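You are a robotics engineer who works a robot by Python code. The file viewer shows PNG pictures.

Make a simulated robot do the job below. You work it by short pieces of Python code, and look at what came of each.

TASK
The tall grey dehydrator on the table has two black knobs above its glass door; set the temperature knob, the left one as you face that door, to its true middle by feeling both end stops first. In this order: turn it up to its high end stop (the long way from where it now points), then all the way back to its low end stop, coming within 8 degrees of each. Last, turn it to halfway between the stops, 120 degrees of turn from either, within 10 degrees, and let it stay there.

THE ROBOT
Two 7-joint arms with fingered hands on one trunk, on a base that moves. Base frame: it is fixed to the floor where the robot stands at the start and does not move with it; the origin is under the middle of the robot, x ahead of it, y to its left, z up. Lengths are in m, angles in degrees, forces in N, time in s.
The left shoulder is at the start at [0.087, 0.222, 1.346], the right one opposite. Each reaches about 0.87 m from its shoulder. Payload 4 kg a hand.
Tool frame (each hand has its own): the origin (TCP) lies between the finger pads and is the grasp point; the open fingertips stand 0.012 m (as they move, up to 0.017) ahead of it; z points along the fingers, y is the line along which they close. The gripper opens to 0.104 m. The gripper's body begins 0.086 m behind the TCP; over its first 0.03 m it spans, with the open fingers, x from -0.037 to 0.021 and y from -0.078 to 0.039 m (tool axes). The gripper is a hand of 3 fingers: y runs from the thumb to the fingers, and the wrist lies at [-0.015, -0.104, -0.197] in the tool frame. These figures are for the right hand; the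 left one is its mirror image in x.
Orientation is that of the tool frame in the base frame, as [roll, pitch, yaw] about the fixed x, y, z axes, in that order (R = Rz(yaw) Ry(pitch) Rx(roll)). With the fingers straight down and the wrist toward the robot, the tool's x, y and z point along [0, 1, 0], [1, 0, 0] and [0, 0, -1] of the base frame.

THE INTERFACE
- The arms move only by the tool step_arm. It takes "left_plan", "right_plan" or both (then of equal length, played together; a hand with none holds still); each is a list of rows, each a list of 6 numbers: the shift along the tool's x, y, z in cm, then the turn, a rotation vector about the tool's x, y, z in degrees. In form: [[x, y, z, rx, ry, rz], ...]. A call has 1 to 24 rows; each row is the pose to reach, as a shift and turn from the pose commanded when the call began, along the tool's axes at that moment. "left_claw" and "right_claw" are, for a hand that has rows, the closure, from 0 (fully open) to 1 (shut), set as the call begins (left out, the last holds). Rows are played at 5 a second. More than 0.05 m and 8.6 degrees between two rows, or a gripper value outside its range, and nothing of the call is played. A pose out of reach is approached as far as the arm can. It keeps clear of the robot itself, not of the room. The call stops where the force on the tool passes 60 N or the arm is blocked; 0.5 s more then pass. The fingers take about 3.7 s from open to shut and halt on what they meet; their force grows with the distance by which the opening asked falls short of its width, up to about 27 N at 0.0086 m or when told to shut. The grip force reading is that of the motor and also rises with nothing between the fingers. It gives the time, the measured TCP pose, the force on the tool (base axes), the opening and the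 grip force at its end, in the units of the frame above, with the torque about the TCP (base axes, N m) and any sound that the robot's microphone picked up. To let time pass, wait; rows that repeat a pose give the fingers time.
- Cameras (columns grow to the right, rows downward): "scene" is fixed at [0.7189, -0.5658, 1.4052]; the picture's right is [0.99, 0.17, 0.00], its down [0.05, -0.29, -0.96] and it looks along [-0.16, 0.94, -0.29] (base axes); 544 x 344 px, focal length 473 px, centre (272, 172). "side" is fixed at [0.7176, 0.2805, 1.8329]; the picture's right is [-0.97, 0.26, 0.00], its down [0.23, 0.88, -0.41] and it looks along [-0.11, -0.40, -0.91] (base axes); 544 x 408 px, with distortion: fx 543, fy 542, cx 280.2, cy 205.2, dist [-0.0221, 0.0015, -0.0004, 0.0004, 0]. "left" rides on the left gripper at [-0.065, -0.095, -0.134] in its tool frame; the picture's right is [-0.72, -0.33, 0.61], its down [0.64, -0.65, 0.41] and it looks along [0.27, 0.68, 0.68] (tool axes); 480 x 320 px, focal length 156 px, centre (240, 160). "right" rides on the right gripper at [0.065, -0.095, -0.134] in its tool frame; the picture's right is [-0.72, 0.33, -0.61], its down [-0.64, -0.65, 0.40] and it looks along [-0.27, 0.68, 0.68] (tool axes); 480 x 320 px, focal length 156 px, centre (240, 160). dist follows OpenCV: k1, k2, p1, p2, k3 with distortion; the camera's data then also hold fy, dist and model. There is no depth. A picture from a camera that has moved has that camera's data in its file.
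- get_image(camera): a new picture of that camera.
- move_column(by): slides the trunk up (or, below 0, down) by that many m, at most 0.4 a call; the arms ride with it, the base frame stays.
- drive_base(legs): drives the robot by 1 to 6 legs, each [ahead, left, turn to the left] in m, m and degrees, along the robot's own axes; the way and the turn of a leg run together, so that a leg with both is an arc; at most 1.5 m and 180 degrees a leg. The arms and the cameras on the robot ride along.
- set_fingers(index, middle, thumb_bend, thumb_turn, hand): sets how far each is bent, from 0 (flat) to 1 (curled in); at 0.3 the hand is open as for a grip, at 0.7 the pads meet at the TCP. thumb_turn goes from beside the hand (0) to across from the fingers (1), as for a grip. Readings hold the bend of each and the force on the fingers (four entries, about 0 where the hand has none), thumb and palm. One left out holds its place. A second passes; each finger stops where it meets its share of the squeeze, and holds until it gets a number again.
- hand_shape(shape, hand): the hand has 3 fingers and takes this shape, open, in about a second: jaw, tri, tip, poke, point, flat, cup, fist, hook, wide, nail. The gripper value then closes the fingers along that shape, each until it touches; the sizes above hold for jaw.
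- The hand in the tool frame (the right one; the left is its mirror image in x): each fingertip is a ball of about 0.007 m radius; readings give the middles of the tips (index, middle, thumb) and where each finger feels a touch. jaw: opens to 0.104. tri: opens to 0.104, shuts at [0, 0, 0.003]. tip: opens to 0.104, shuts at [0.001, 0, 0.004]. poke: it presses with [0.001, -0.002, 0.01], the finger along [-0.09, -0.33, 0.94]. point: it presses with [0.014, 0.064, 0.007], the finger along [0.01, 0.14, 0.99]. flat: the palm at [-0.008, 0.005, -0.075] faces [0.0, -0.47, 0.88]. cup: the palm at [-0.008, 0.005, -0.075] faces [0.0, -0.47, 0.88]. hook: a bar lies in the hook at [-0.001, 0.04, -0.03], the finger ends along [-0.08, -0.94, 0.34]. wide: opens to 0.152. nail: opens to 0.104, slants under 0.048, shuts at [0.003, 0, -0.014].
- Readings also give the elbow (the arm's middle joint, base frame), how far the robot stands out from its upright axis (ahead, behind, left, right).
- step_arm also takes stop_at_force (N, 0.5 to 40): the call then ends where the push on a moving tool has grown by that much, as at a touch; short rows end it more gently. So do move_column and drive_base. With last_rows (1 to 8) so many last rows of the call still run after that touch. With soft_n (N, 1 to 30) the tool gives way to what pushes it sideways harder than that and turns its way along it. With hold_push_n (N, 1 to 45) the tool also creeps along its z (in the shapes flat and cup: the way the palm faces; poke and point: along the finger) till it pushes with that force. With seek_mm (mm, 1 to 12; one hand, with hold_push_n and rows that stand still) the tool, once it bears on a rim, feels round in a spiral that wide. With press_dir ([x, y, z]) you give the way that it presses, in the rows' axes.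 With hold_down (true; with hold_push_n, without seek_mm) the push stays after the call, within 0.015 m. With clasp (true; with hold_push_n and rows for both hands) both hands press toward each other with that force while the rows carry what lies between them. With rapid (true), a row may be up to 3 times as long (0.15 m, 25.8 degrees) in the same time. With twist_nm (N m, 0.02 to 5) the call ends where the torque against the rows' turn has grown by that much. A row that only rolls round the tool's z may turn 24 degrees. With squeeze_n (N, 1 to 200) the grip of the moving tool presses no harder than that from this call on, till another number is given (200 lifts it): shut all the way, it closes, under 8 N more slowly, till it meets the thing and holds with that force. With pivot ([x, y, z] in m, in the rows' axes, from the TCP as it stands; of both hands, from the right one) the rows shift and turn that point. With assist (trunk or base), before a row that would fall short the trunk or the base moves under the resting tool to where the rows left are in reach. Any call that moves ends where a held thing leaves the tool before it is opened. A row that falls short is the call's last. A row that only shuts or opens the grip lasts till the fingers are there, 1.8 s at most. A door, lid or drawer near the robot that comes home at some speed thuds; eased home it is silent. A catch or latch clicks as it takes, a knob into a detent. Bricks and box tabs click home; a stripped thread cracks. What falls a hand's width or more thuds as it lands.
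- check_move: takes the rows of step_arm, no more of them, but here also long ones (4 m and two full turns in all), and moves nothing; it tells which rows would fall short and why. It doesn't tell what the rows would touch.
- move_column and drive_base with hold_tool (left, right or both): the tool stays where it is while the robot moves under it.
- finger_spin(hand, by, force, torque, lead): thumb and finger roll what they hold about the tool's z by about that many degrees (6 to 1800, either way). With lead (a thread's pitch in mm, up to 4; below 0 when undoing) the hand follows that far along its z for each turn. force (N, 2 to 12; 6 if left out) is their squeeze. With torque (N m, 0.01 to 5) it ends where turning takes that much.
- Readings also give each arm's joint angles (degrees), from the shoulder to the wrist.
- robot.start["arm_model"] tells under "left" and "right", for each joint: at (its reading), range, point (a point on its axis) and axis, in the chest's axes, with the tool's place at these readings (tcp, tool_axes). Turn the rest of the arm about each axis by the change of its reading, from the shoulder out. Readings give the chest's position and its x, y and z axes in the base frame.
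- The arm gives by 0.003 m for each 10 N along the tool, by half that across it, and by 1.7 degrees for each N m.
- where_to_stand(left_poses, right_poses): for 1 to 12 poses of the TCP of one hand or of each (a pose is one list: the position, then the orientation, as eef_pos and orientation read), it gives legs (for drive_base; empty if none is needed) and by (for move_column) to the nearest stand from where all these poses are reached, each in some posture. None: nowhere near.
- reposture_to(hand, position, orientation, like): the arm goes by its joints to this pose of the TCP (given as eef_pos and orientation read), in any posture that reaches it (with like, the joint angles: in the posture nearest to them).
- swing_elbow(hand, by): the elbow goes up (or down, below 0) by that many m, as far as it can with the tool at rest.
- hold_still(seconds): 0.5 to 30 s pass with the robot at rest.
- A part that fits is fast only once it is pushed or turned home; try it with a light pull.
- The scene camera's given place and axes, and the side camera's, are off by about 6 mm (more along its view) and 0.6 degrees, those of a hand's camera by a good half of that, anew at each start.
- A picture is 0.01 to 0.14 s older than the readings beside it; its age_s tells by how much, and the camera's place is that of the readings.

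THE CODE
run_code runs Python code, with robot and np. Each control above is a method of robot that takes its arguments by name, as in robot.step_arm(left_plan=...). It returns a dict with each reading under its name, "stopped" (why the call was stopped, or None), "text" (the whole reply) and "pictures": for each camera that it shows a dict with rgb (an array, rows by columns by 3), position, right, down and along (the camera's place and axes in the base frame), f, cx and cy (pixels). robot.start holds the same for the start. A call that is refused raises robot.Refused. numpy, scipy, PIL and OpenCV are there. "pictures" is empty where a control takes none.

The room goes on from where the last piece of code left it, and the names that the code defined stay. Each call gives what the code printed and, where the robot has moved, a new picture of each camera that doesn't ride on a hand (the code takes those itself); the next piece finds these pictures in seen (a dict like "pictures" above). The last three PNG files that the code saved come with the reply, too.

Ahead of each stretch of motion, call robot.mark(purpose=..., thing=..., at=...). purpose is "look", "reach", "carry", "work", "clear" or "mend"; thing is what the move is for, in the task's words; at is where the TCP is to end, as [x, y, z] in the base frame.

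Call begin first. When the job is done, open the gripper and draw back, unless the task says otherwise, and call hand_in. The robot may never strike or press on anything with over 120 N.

Request:
begin()

```text
The code runs in /workdir/runs/start0.
time_s: 0.0
left_eef_pos: [0.5178, 0.2313, 1.2445]
left_orientation: [-179.9, 0.1, 90.1]
left_wrist_force: [-0.2, 0.2, -0.5]
left_moment: [0.01, -0.01, -0.02]
left_gripper_width: 0.1036
left_finger_force: 0.2
left_shape: jaw
left_bend: [0.3, 0.3, 0.3, 0.97]
left_finger forces: [0.0, 0.0, 0.0, 0.0, 0.0, 0.0]
left_fingertips: [[-0.0061, 0.058, 0.0037], [0.0111, 0.0592, 0.0039], [0.0003, -0.0588, 0.0025]]
left_joint angles: [54.7, 77.4, -31.9, 127.3, 68.8, -87.3, 58.8]
left_elbow: [0.2391, 0.5047, 1.3506]
right_eef_pos: [0.5015, -0.1118, 1.2124]
right_orientation: [-179.9, 0.1, 90.0]
right_wrist_force: [0.4, 0.0, 0.3]
right_moment: [0.03, 0.03, 0.0]
right_gripper_width: 0.1035
right_finger_force: 0.0
right_shape: jaw
right_bend: [0.3, 0.3, 0.3, 0.97]
right_finger forces: [0.1, 0.1, 0.1, 0.1, 0.0, 0.1]
right_fingertips: [[0.006, 0.0582, 0.0031], [-0.0108, 0.0591, 0.0048], [-0.0001, -0.059, 0.0022]]
right_joint angles: [120.8, 67.8, -109.8, 130.6, 70.8, -60.6, 93.6]
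right_elbow: [0.2854, -0.4048, 1.5355]
trunk travel left (down, up): [-0.753, 0.187]
robot x, y, heading: [-0.0003, 0.0005, -0.1]
stands out: [0.593, 0.306, 0.576, 0.48]
chest position: [0.0034, 0.0011, 1.3357]
chest axes: [[1.0, 0.0, -0.0024], [0.0, 1.0, -0.0006], [0.0024, 0.0006, 1.0]]
at 0 s; pictures: scene, side
```

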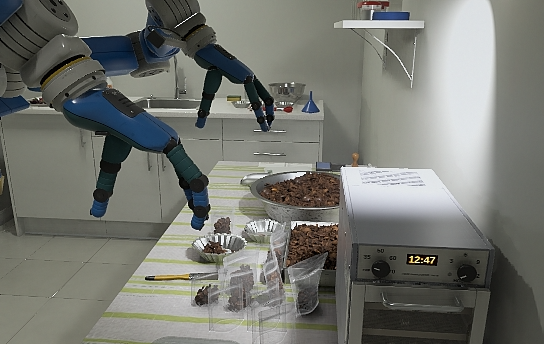

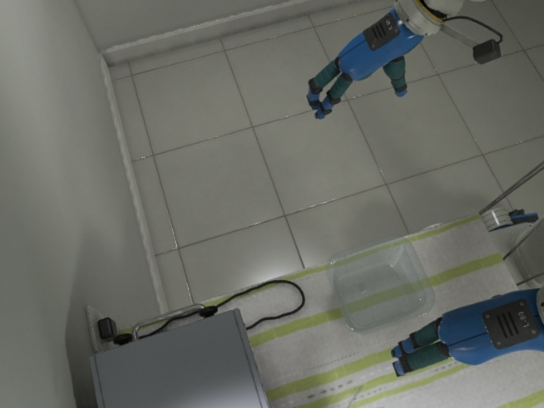

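```python
from PIL import Image
print(robot.start.keys())
print(robot.start['arm_model'])
P={}
for c in ['scene','side','left','right']:
    r=robot.get_image(camera=c); P[c]=r['pictures'][c]
    print(c,{k:v for k,v in P[c].items() if k!='rgb'})
def crop(p,box,s,name):
    im=Image.fromarray(p['rgb'].astype(np.uint8)).crop(box); im=im.resize((im.width*s,im.height*s),Image.BICUBIC); im.save(name)
crop(P['scene'],(330,220,510,330),6,'a.png')
crop(P['side'],(80,280,280,408),6,'b.png')
im=np.vstack([P['left']['rgb'],P['right']['rgb']]); Image.fromarray(im).resize((960,1280),Image.BICUBIC).save('c.png')
```

```text
dict_keys(['stopped', 'text', 'time_s', 'left_eef_pos', 'left_orientation', 'left_wrist_force', 'left_moment', 'left_gripper_width', 'left_finger_force', 'left_shape', 'left_bend', 'left_finger forces', 'left_fingertips', 'left_joint angles', 'left_elbow', 'right_eef_pos', 'right_orientation', 'right_wrist_force', 'right_moment', 'right_gripper_width', 'right_finger_force', 'right_shape', 'right_bend', 'right_finger forces', 'right_fingertips', 'right_joint angles', 'right_elbow', 'trunk travel left (down, up)', 'robot x, y, heading', 'stands out', 'chest position', 'chest axes', 'pictures', 'arm_model'])
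{'left': {'at': [54.74, 77.36, -31.88, 127.33, 68.78, -87.33, 58.79], 'range': [[-66.0, 170.0], [-23.0, 147.0], [-147.0, 147.0], [2.0, 144.0], [-164.0, 164.0], [-115.0, 115.0], [-172.0, 172.0]], 'point': [[0.0668, 0.1542, 0.0011], [0.0837, 0.2216, 0.0095], [0.1227, 0.3093, 0.008], [0.2396, 0.5027, 0.0143], [0.3101, 0.4301, 0.0482], [0.4059, 0.2441, 0.1081], [0.4392, 0.2442, 0.0643]], 'axis': [[0.0007, -0.9552, -0.2961], [0.5755, -0.2418, 0.7813], [-0.4062, -0.9136, 0.0165], [0.2988, -0.1498, -0.9425], [-0.4403, 0.8545, -0.2755], [-0.6811, -0.5178, -0.5176], [-0.6048, -0.0005, 0.7964]], 'slides': [False, False, False, False, False, False, False], 'tcp': [0.5111, 0.2292, -0.0887], 'tool_axes': [[0.0, 1.0, 0.0006], [1.0, 0.0, 0.0038], [0.0038, 0.0006, -1.0]]}, 'right': {'at': [120.85, 67.83, -109.85, 130.58, 70.76, -60.56, 93.65], 'range': [[-66.0, 170.0], [-23.0, 147.0], [-147.0, 147.0], [2.0, 144.0], [-164.0, 164.0], [-115.0, 115.0], [-172.0, 172.0]], 'point': [[0.0668, -0.1558, 0.0009], [0.0845, -0.2165, 0.0308], [0.1367, -0.2783, 0.0827], [0.2823, -0.4044, 0.2008], [0.3362, -0.3185, 0.1677], [0.3913, -0.1293, 0.0754], [0.4246, -0.1293, 0.0316]], 'axis': [[-0.0007, -0.9555, 0.295], [0.5147, -0.2532, -0.8191], [0.5432, -0.6429, 0.5401], [-0.2589, 0.4836, 0.8361], [0.2533, 0.8693, -0.4244], [0.7948, 0.0632, 0.6036], [0.6048, 0.0005, -0.7964]], 'slides': [False, False, False, False, False, False, False], 'tcp': [0.4965, -0.1141, -0.1215], 'tool_axes': [[0.0001, 1.0, 0.0006], [1.0, -0.0001, 0.0038], [0.0038, 0.0007, -1.0]]}}
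scene {'position': array([ 0.7189, -0.5658,  1.4052]), 'right': array([0.9858, 0.1676, 0.    ]), 'down': array([ 0.0486, -0.2857, -0.9571]), 'along': array([-0.1605,  0.9435, -0.2898]), 'f': 472.6, 'cx': 272.0, 'cy': 172.0, 'age_s': 0.091}
side {'position': array([0.7176, 0.2805, 1.8329]), 'right': array([-0.9668,  0.2557,  0.    ]), 'down': array([ 0.233 ,  0.8809, -0.412 ]), 'along': array([-0.1054, -0.3983, -0.9112]), 'f': 543.0, 'cx': 280.2, 'cy': 205.2, 'fy': 542.0, 'dist': array([-0.0221,  0.0015, -0.0004,  0.0004,  0.    ]), 'model': 'radial', 'age_s': 0.073}
left {'position': array([0.4217, 0.1656, 1.3791]), 'right': array([-0.3268, -0.7197, -0.6127]), 'down': array([-0.6535,  0.6403, -0.4036]), 'along': array([ 0.6827,  0.2684, -0.6796]), 'f': 156.0, 'cx': 240.0, 'cy': 160.0, 'age_s': 0.093}
right {'position': array([ 0.4072, -0.0483,  1.3463]), 'right': array([ 0.3264, -0.7202,  0.6122]), 'down': array([-0.6535, -0.6399, -0.4045]), 'along': array([ 0.683 , -0.2681, -0.6795]), 'f': 156.0, 'cx': 240.0, 'cy': 160.0, 'age_s': 0.099}
at 0 s; pictures: a.png, b.png, c.png
```

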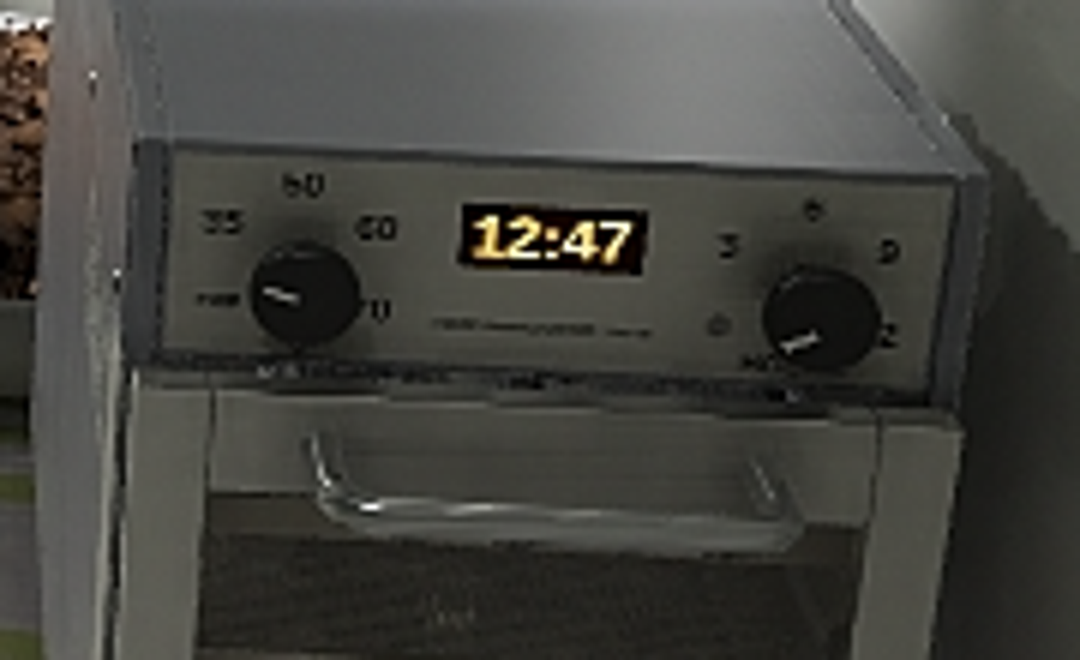

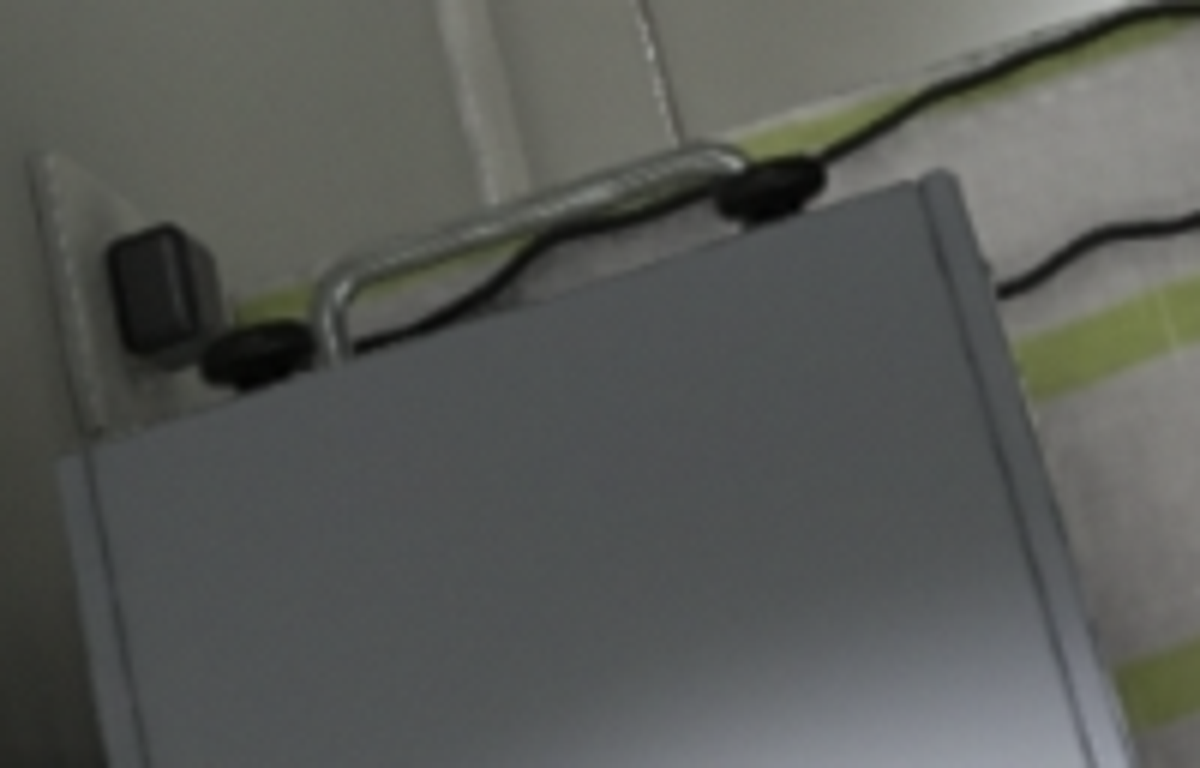

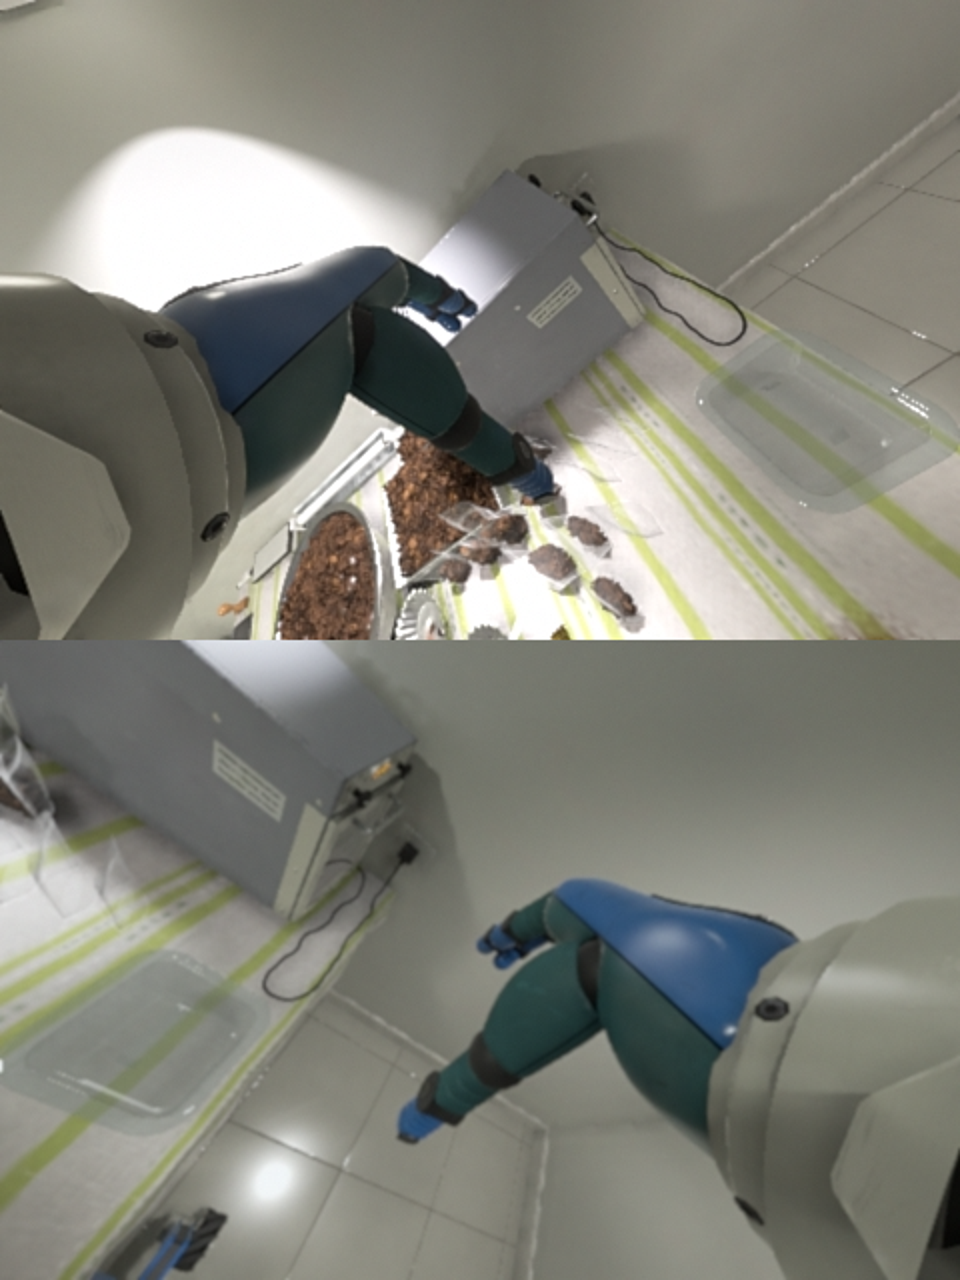

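```python
import cv2
from scipy.spatial.transform import Rotation as Rot
np.set_printoptions(precision=4,suppress=True)
def ray(p,u,v):
    # u,v in continuous coords (pixel corners at integers)
    fy=p.get('fy',p['f'])
    x=(u-p['cx'])/p['f']; y=(v-p['cy'])/fy
    if 'dist' in p:
        q=cv2.undistortPoints(np.array([[[x,y]]],float),np.eye(3),np.array(p['dist'],float))[0,0]; x,y=q
    d=np.array(p['along'])+x*np.array(p['right'])+y*np.array(p['down'])
    return np.array(p['position']),d/np.linalg.norm(d)
def tri(*rs):
    A=np.zeros((3,3));b=np.zeros(3)
    for o,d in rs:
        M=np.eye(3)-np.outer(d,d);A+=M;b+=M@o
    X=np.linalg.solve(A,b)
    return X,[round(float(np.linalg.norm(np.cross(X-o,d))),4) for o,d in rs]
def proj(p,X):
    d=np.array(X)-p['position']; z=d@p['along']; x=d@p['right']/z; y=d@p['down']/z
    if 'dist' in p:
        k1,k2,p1,p2,k3=p['dist']; r2=x*x+y*y; s=1+k1*r2+k2*r2*r2
        x,y=x*s+2*p1*x*y+p2*(r2+2*x*x), y*s+p1*(r2+2*y*y)+2*p2*x*y
    return np.array([p['cx']+p['f']*x,p['cy']+p.get('fy',p['f'])*y])
def onplane(r,ax,val):
    o,d=r; return o+d*(val-o[ax])/d[ax]
S=lambda u,v: ray(P['scene'],330+u/6,220+v/6)
D=lambda u,v: ray(P['side'],80+u/6,280+v/6)
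for n,a,b in [('Lknob',(305,296),(771,185)),('Rknob',(821,320),(257,352)),('TL',(137,140),(950,168)),('TR',(988,175),(58,460)),('hL',(350,512),(720,152)),('hR',(790,535),(335,280))]:
    print(n,tri(S(*a),D(*b)))
st=robot.start
for h in ['left','right']:
    R=Rot.from_euler('xyz',st[h+'_orientation'],degrees=True).as_matrix()
    for t in st[h+'_fingertips']:
        X=np.array(st[h+'_eef_pos'])+R@t
        print(h,X,proj(P['scene'],X),proj(P['side'],X))
crop(P['scene'],(0,0,544,344),3,'a.png')
crop(P['side'],(0,0,544,408),3,'b.png')
crop(P['right'],(120,30,240,150),8,'c.png')
```

```text
Lknob (array([0.7713, 0.079 , 1.0651]), [0.0011, 0.0011])
Rknob (array([0.8947, 0.0873, 1.0653]), [0.0002, 0.0002])
TL (array([0.7288, 0.0939, 1.0968]), [0.0011, 0.0011])
TR (array([0.9337, 0.1077, 1.0972]), [0.0004, 0.0004])
hL (array([0.7844, 0.0557, 1.0203]), [0.0004, 0.0004])
hR (array([0.8856, 0.0628, 1.0203]), [0.0021, 0.0021])
left [0.5758 0.2253 1.2407] [267.0969 128.3073] [395.7231 357.3377]
left [0.577  0.2425 1.2405] [269.4811 126.5226] [400.1453 373.7796]
left [0.459  0.2315 1.2421] [203.1304 124.6308] [499.6083 334.2123]
right [ 0.5597 -0.1058  1.2092] [198.9175 216.3396] [319.7887 117.1203]
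right [ 0.5606 -0.1226  1.2075] [194.831  223.7942] [315.604  108.0027]
right [ 0.4425 -0.1119  1.2103] [ 96.5658 210.7876] [399.5277  94.9896]
at 0 s; pictures: a.png, b.png, c.png
```

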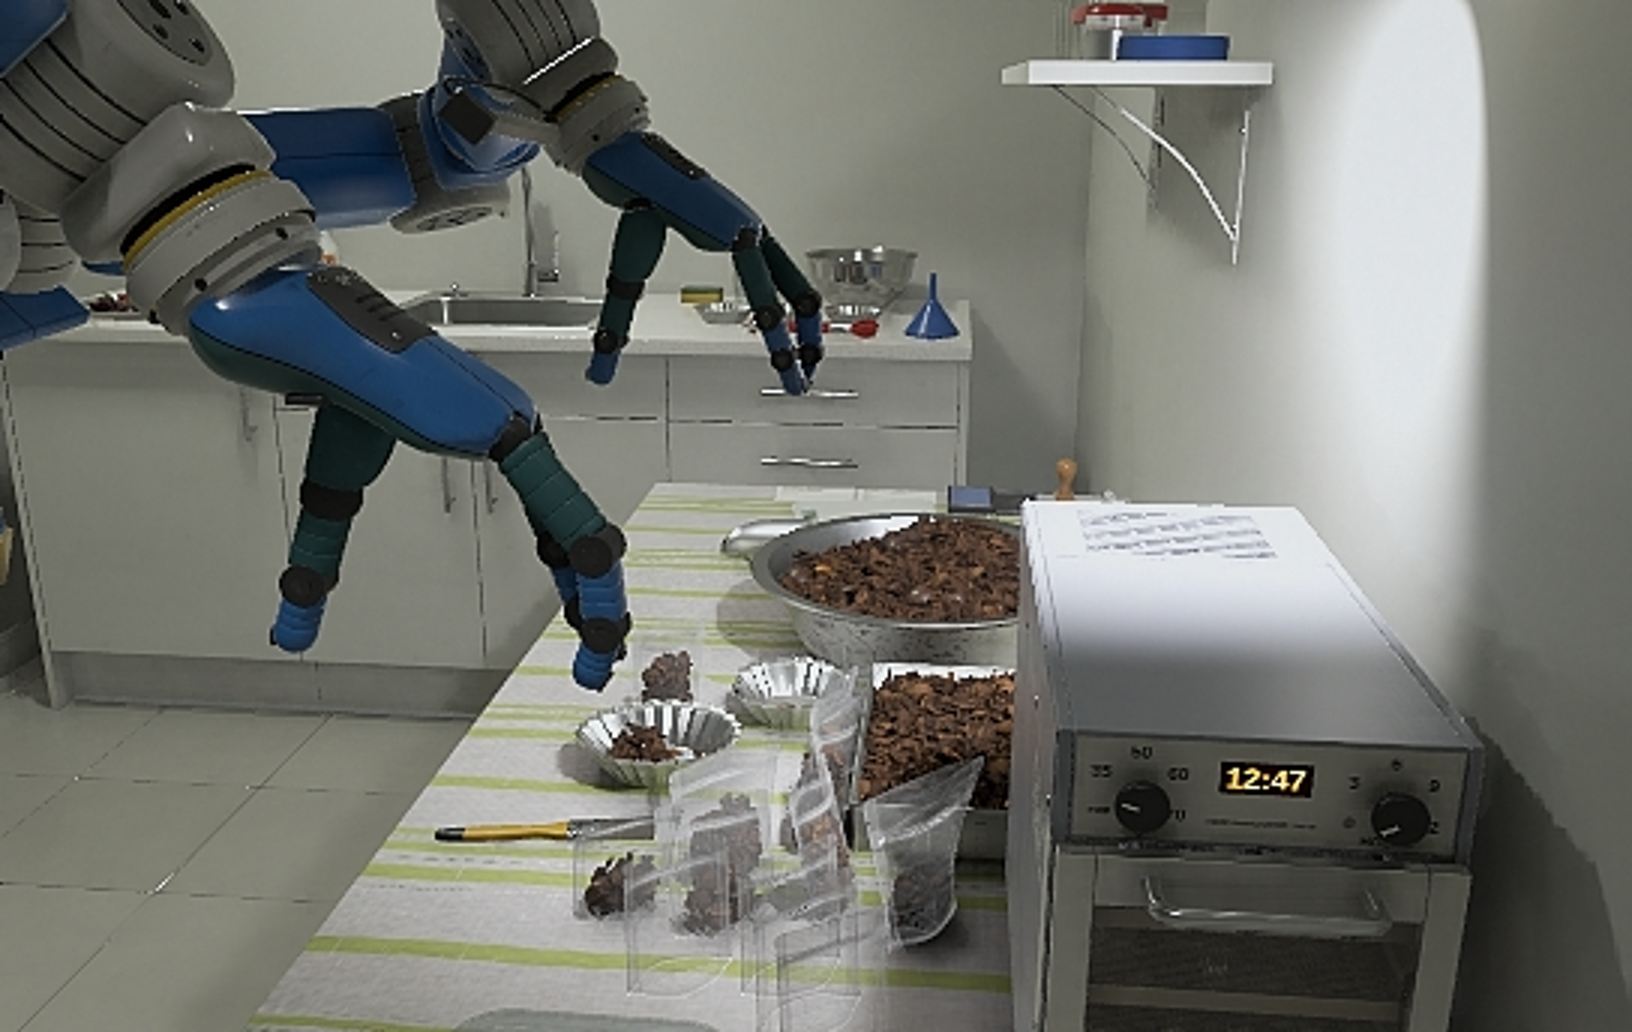

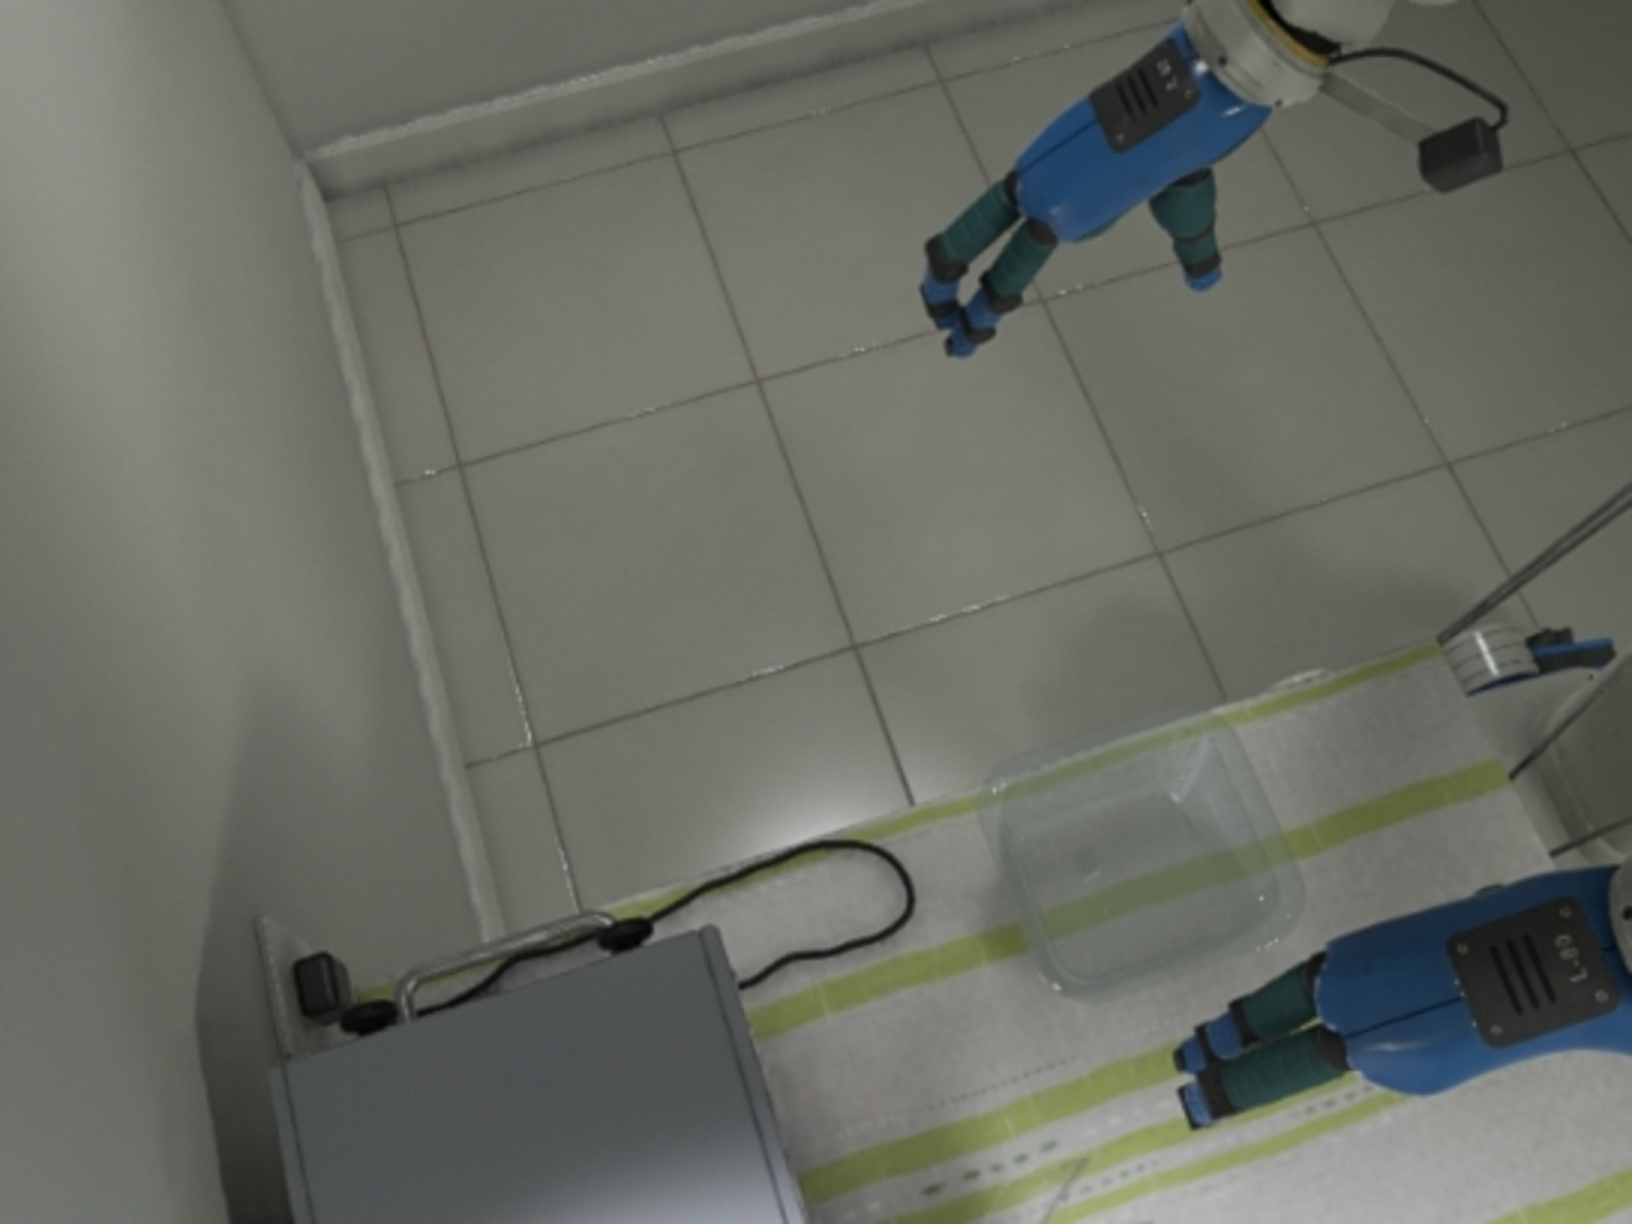

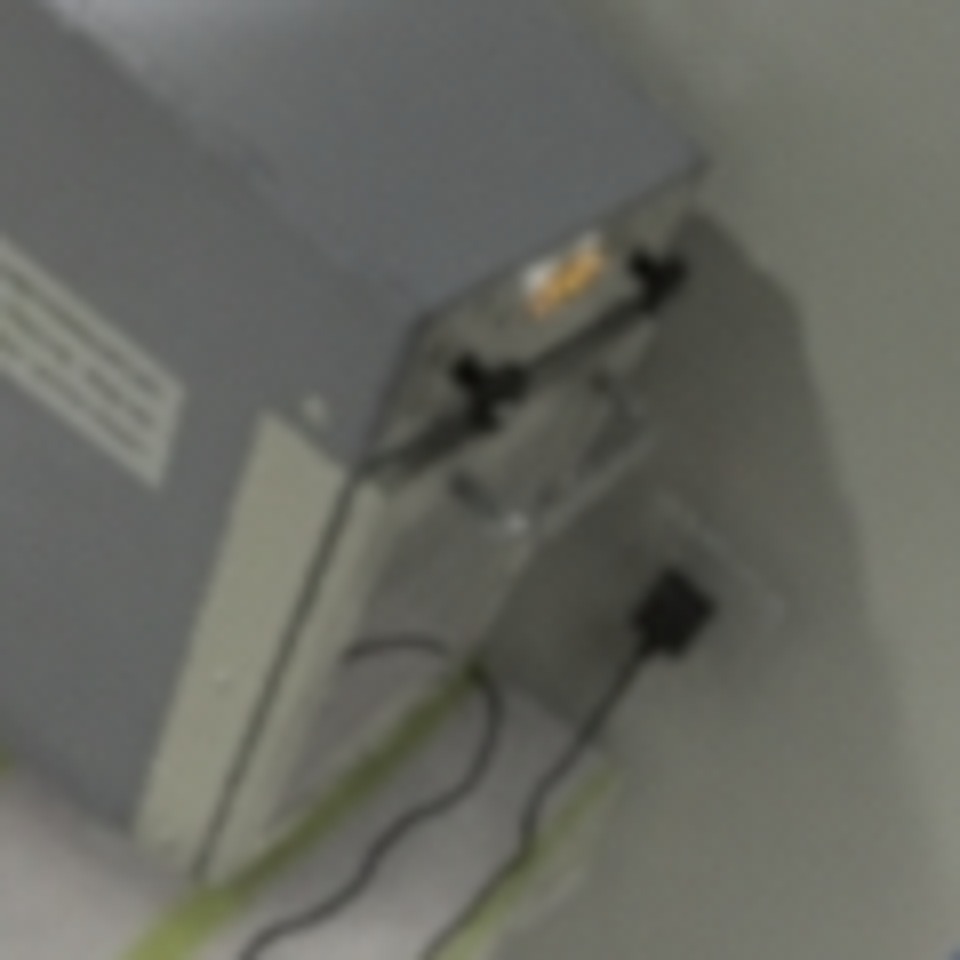

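```python
D3=lambda u,v: ray(P['side'],u/3,v/3)
S3=lambda u,v: ray(P['scene'],u/3,v/3)
R2=lambda u,v: ray(P['right'],u/2,(v-640)/2)
L2=lambda u,v: ray(P['left'],u/2,v/2)
print('room corner',onplane(D3(328,203),2,0),'wall -y',onplane(D3(925,45),2,0),'wall +x',onplane(D3(503,930),2,0))
print('cord loop',tri(D3(912,895),R2(266,985)))
print('dehyd bottom',tri(L2(640,325),R2(288,920)))
for z in [0.75,0.8,0.85]:
    print(z,'table corner',onplane(D3(1437,640),2,z),onplane(D3(1550,853),2,z),onplane(D3(600,905),2,z),'scene edge',onplane(S3(250,1020),2,z),onplane(S3(655,485),2,z))
print('wheel',onplane(D3(1490,655),2,0.05), tri(D3(1600,655),R2(205,1225)))
crop(P['side'],(440,140,544,320),7,'a.png')
crop(P['right'],(0,160,240,320),5,'b.png')
K=np.array([0.7713,0.079,1.0651]); yaw=np.radians(3.85)
N=np.array([-np.sin(yaw),np.cos(yaw),0]); RX=np.array([np.cos(yaw),np.sin(yaw),0]); UP=np.array([0,0,1.])
def Rk(a):
    # a: clock angle (cw as seen facing the door, 0 = up) of the tool's y (thumb -> fingers); wrist is opposite
    a=np.radians(a); y=np.cos(a)*UP+np.sin(a)*RX
    return np.column_stack([np.cross(y,N),y,N])
def pose(p,R): return [float(v) for v in list(p)+list(Rot.from_matrix(R).as_euler('xyz',degrees=True))]
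for mid in [60,90,120,150,180]:
    r=robot.where_to_stand(right_poses=[pose(K,Rk(mid+a)) for a in np.linspace(-125,125,9)])
    print(mid,r['text'])
```

```text
room corner [ 1.0374 -1.3184  0.    ] wall -y [ 0.1495 -1.3816  0.    ] wall +x [ 0.9776 -0.2386  0.    ]
cord loop (array([0.6036, 0.0345, 0.8025]), [0.0015, 0.0015])
dehyd bottom (array([0.7471, 0.1073, 0.7387]), [0.0021, 0.0021])
0.75 table corner [ 0.1785 -0.0632  0.75  ] [0.167  0.1053 0.75  ] [ 0.8047 -0.0264  0.75  ] scene edge [0.1607 0.2402 0.75  ] [0.0524 1.7022 0.75  ]
0.8 table corner [ 0.2034 -0.0473  0.8   ] [0.1924 0.1134 0.8   ] [ 0.8006 -0.0123  0.8   ] scene edge [0.2033 0.1787 0.8   ] [0.1033 1.5291 0.8   ]
0.85 table corner [ 0.2283 -0.0314  0.85  ] [0.2179 0.1215 0.85  ] [0.7966 0.0019 0.85  ] scene edge [0.2459 0.1172 0.85  ] [0.1541 1.356  0.85  ]
wheel [-0.2236 -0.2509  0.05  ] (array([0.3656, 0.0201, 1.206 ]), [0.0883, 0.0883])
60 legs: [[0.45, -0.225, 0.0], [0.0, 0.0, 15.0]]
by: -0.1
solution.py:74: UserWarning: Gimbal lock detected. Setting third angle to zero since it is not possible to uniquely determine all angles.
90 legs: [[0.45, -0.225, 0.0], [0.0, 0.0, 15.0]]
by: -0.1
120 legs: [[0.45, -0.225, 0.0], [0.0, 0.0, 15.0]]
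by: -0.1
150 legs: [[0.45, -0.225, 0.0], [0.0, 0.0, 15.0]]
by: 0.0
180 legs: [[0.45, -0.225, 0.0], [0.0, 0.0, 15.0]]
by: -0.1
at 0 s; pictures: scene, side, a.png, b.png
```

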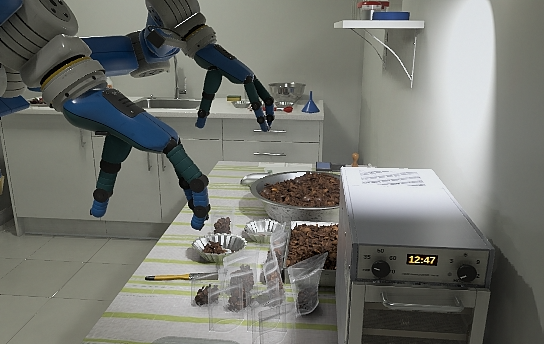

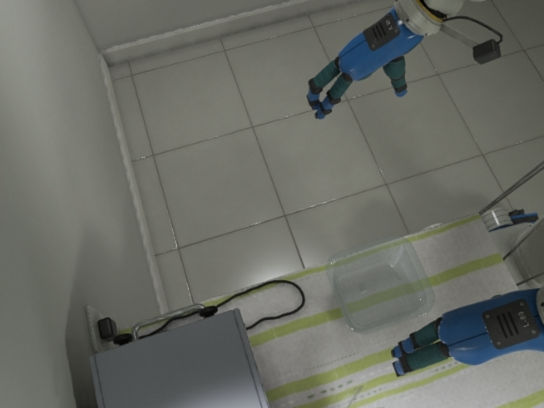

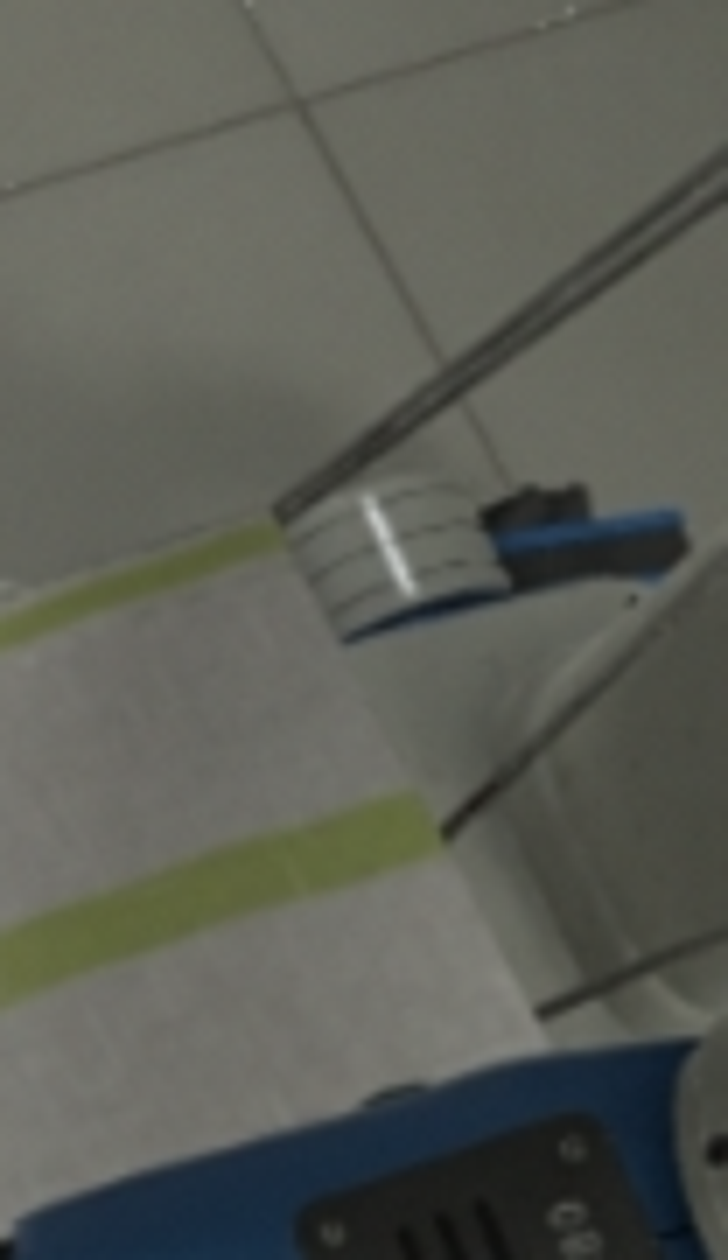

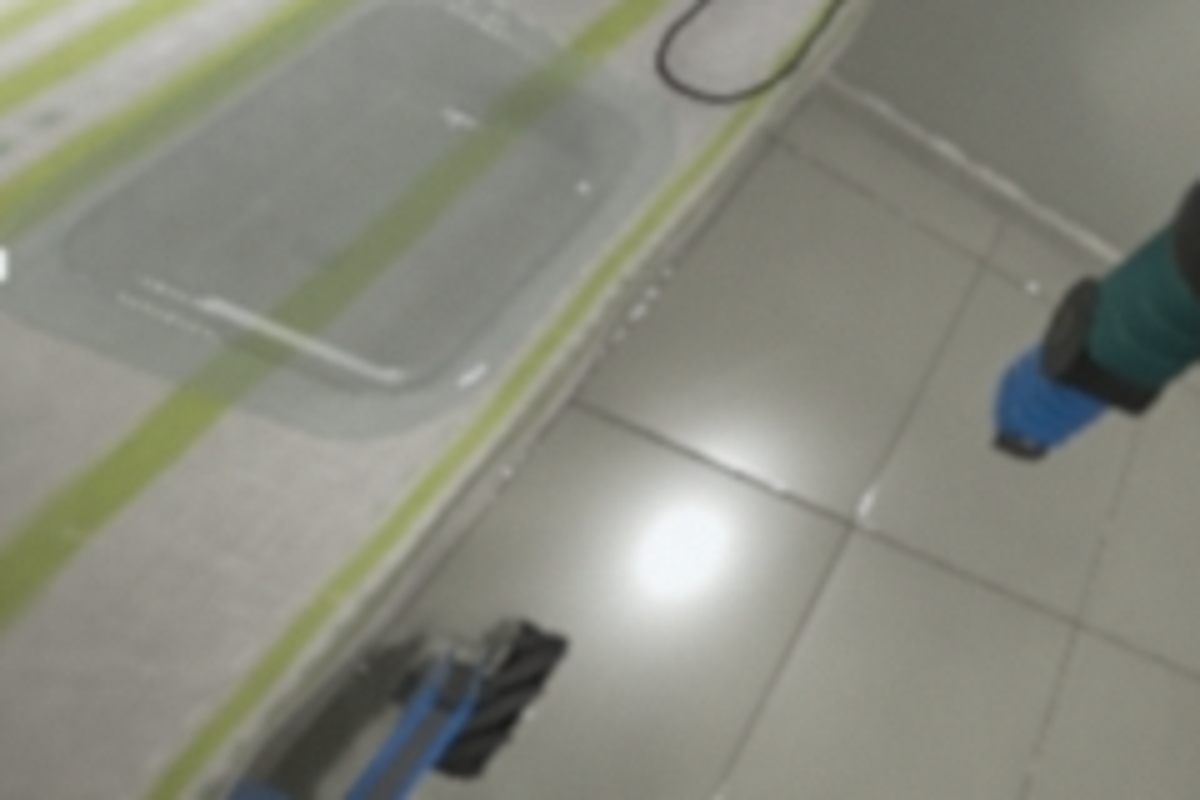

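```python
import warnings; warnings.filterwarnings('ignore')
AM=robot.start['arm_model']
def rodr(a,t):
    Kx=np.array([[0,-a[2],a[1]],[a[2],0,-a[0]],[-a[1],a[0],0]]); return np.eye(3)+np.sin(t)*Kx+(1-np.cos(t))*Kx@Kx
MM={h:dict(at=np.array(AM[h]['at']),rng=np.array(AM[h]['range']),pt=np.array(AM[h]['point']),ax=np.array(AM[h]['axis'])/np.linalg.norm(AM[h]['axis'],axis=1)[:,None],tcp=np.array(AM[h]['tcp']),R=Rot.from_matrix(np.array(AM[h]['tool_axes']).T).as_matrix()) for h in AM}
def fk(h,q):
    m=MM[h];R=np.eye(3);t=np.zeros(3);pts=[];axs=[]
    for i in range(7):
        pts.append(R@m['pt'][i]+t);axs.append(R@m['ax'][i])
        Ri=rodr(m['ax'][i],np.radians(q[i]-m['at'][i]))
        t=t+R@(m['pt'][i]-Ri@m['pt'][i]);R=R@Ri
    return R@m['tcp']+t,R@m['R'],np.array(pts),np.array(axs)
def ik(h,p,R,q0,it=40,null=0.0):
    q=np.array(q0,float);m=MM[h];mid=m['rng'].mean(1);hw=(m['rng'][:,1]-m['rng'][:,0])/2
    for k in range(it):
        pp,RR,pts,axs=fk(h,q)
        e=np.r_[p-pp,0.3*Rot.from_matrix(R@RR.T).as_rotvec()]
        nn=null if k<it//2 else 0
        if np.linalg.norm(e)<2e-4 and nn==0: break
        J=np.vstack([np.cross(axs,pp-pts).T,0.3*axs.T])
        Ji=J.T@np.linalg.inv(J@J.T+2e-4*np.eye(6))
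        dq=Ji@e+nn*(np.eye(7)-Ji@J)@(-((q-mid)/hw)**5)
        dq=np.degrees(dq);dq*=min(1,20/(np.abs(dq).max()+1e-9))
        q=np.clip(q+dq,m['rng'][:,0]+1,m['rng'][:,1]-1)
    return q,np.linalg.norm(e)
def margin(h,q): return float(np.min(np.minimum(q-MM[h]['rng'][:,0],MM[h]['rng'][:,1]-q)))
def chest(bx,by,hd,dz):
    Rc=rodr([0,0,1],np.radians(hd)); return np.array([bx,by,1.3357+dz])+Rc@[0.0035,0,0],Rc
print('front wheel',onplane(ray(P['right'],500/5,160+700/5),2,0.1),onplane(ray(P['right'],450/5,160+660/5),2,0.2))
rg=np.random.default_rng(0)
def scan(h,stand,a0=90,ns=6):
    c,Rc=chest(*stand); out=[]
    for s in range(ns):
        q0=MM[h]['at'] if s==0 else rg.uniform(MM[h]['rng'][:,0],MM[h]['rng'][:,1])*0.7
        q,e=ik(h,Rc.T@(K-c),Rc.T@Rk(a0),q0,60,0.3)
        if e>1e-3: continue
        lim=[];path={a0:q}
        for sg in (-1,1):
            qq=q;a=a0
            while abs(a-a0)<300:
                q2,e=ik(h,Rc.T@(K-c),Rc.T@Rk(a+sg*10),qq,12,0.1)
                if e>1e-3 or np.abs(q2-qq).max()>35 or margin(h,q2)<3: break
                qq=q2;a+=sg*10;path[a]=qq
            lim.append(a)
        out.append((lim,path))
    return out
for stand in [(0,0,0,0),(0,0,0,-.15),(0,0,0,-.25),(0,0,25,-.15),(0.1,-.3,20,-.1),(0.2,-.45,30,-.1),(0.25,-.5,45,-.1),(0.3,-.6,60,-.1),(0.4,-.65,90,-.1)]:
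    o=scan('right',stand)
    print(stand,[(l,p[90].round().tolist()) for l,p in o])
```

```text
front wheel [ 0.2534 -0.2018  0.1   ] [ 0.2764 -0.1316  0.2   ]
(0, 0, 0, 0) []
(0, 0, 0, -0.15) [([70, 110], [82.0, 26.0, -100.0, 44.0, 55.0, 34.0, 137.0]), ([90, 150], [57.0, 5.0, -3.0, 43.0, -85.0, 43.0, -170.0]), ([90, 150], [58.0, 6.0, -7.0, 43.0, -81.0, 42.0, -170.0]), ([70, 150], [85.0, 25.0, -107.0, 43.0, -116.0, -36.0, -45.0]), ([70, 150], [57.0, 2.0, 3.0, 43.0, 89.0, -45.0, 11.0])]
(0, 0, 0, -0.25) [([50, 150], [63.0, 14.0, -18.0, 52.0, 98.0, -38.0, 30.0]), ([50, 150], [63.0, 13.0, -15.0, 52.0, 96.0, -39.0, 30.0]), ([50, 100], [93.0, 33.0, -103.0, 53.0, 59.0, 29.0, 142.0]), ([50, 150], [63.0, -1.0, 13.0, 52.0, 69.0, -52.0, 28.0]), ([90, 150], [64.0, 17.0, -24.0, 52.0, -74.0, 34.0, -151.0])]
(0, 0, 25, -0.15) [([20, 120], [59.0, 70.0, -77.0, 80.0, 64.0, 24.0, 114.0]), ([80, 200], [28.0, 36.0, -2.0, 79.0, -81.0, 33.0, -148.0]), ([20, 200], [33.0, 15.0, 25.0, 79.0, 73.0, -55.0, 30.0]), ([20, 200], [29.0, 24.0, 13.0, 79.0, 83.0, -45.0, 33.0]), ([20, 120], [58.0, 70.0, -75.0, 80.0, 62.0, 23.0, 115.0]), ([20, 200], [29.0, 40.0, -6.0, 79.0, 104.0, -30.0, 31.0])]
(0.1, -0.3, 20, -0.1) [([50, 190], [50.0, 9.0, -35.0, 59.0, 22.0, -5.0, 104.0]), ([50, 190], [47.0, 4.0, -26.0, 59.0, -127.0, 8.0, -117.0]), ([50, 190], [45.0, -0.0, -18.0, 59.0, 59.0, -12.0, 49.0]), ([50, 190], [46.0, 1.0, -21.0, 59.0, 57.0, -11.0, 53.0]), ([50, 190], [50.0, 9.0, -35.0, 59.0, 22.0, -5.0, 104.0])]
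(0.2, -0.45, 30, -0.1) [([50, 200], [45.0, -12.0, -14.0, 56.0, -20.0, -10.0, 115.0]), ([50, 200], [45.0, -12.0, -13.0, 56.0, -17.0, -10.0, 111.0])]
(0.25, -0.5, 45, -0.1) [([10, 240], [36.0, -8.0, -9.0, 71.0, -31.0, -18.0, 121.0]), ([10, 240], [36.0, -8.0, -9.0, 71.0, -32.0, -19.0, 122.0]), ([10, 240], [36.0, -9.0, -7.0, 71.0, -30.0, -18.0, 118.0]), ([10, 240], [35.0, -15.0, 2.0, 71.0, -20.0, -15.0, 98.0]), ([10, 240], [36.0, -9.0, -7.0, 71.0, -30.0, -18.0, 119.0])]
(0.3, -0.6, 60, -0.1) [([80, 250], [39.0, -9.0, 6.0, 67.0, -53.0, -19.0, 133.0]), ([80, 250], [39.0, -11.0, 9.0, 67.0, -52.0, -17.0, 130.0]), ([10, 180], [84.0, 30.0, -108.0, 68.0, -10.0, -60.0, -139.0])]
(0.4, -0.65, 90, -0.1) [([50, 280], [22.0, 4.0, 13.0, 92.0, -51.0, -35.0, 136.0]), ([-160, 130], [21.0, 5.0, 12.0, 92.0, 129.0, 35.0, -43.0]), ([-160, 120], [21.0, 25.0, -8.0, 92.0, 134.0, 51.0, -24.0]), ([50, 280], [24.0, -5.0, 22.0, 92.0, -50.0, -27.0, 124.0])]
at 0 s; pictures: none, as the robot has not moved
```

```python
def avg(c,n=6):
    ps=[robot.get_image(camera=c)['pictures'][c] for i in range(n)]
    p=dict(ps[-1]);p['rgb']=np.mean([q['rgb'].astype(float) for q in ps],0);return p
def cropg(p,box,s,name,g=0.6,marks=()):
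    a=(255*(np.clip(p['rgb'],0,255)/255.)**g).astype(np.uint8)
    im=Image.fromarray(a).crop(box); im=np.array(im.resize((im.width*s,im.height*s),Image.BICUBIC))
    for m in marks:
        cv2.circle(im,(int(round((m[0]-box[0])*s)),int(round((m[1]-box[1])*s))),2,(255,0,0),-1)
    Image.fromarray(im).save(name)
A0={c:avg(c) for c in ['scene','side','right','left']}
cropg(A0['scene'],(350,238,430,318),14,'a.png')
cropg(A0['side'],(175,290,245,335),16,'b.png')
cropg(A0['left'],(240,70,330,170),11,'c.png')
Rr=Rot.from_euler('xyz',st['right_orientation'],degrees=True).as_matrix();pr=np.array(st['right_eef_pos'])
for n,uv,yy in [('mcp',(515,435),-0.13),('pip',(597,550),-0.135),('dip',(603,632),-0.131),('tip',(592,672),-0.1226),('tb',(350,410),-0.112),('tm',(332,497),-0.112),('ti',(303,585),-0.12),('tt',(294,632),-0.112)]:
    print(n,Rr.T@(onplane(S3(*uv),1,yy)-pr))
for n,a,b in [('mid mcp',(515,435),(1013,185)),('mid pip',(597,550),(946,260)),('mid dip',(603,630),(940,305))]:
    X,e=tri(S3(*a),D3(*b));print(n,Rr.T@(X-pr),e)
print(robot.get_image(camera='scene')['text'])
```

```text
mcp [-0.0183  0.0416 -0.082 ]
pip [-0.0233  0.0699 -0.0449]
dip [-0.0192  0.0694 -0.014 ]
tip [-0.0108  0.0618  0.0048]
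tb [-0.0003 -0.0262 -0.0839]
tm [-0.0003 -0.0364 -0.0515]
ti [-0.0082 -0.0468 -0.0201]
tt [-0.0002 -0.0572  0.0019]
mid mcp [-0.013   0.0372 -0.0816] [0.0024, 0.0024]
mid pip [-0.0119  0.0639 -0.0417] [0.0022, 0.0022]
mid dip [-0.0103  0.0648 -0.0116] [0.0016, 0.0016]
taken
at 0 s; pictures: a.png, b.png, c.png
```

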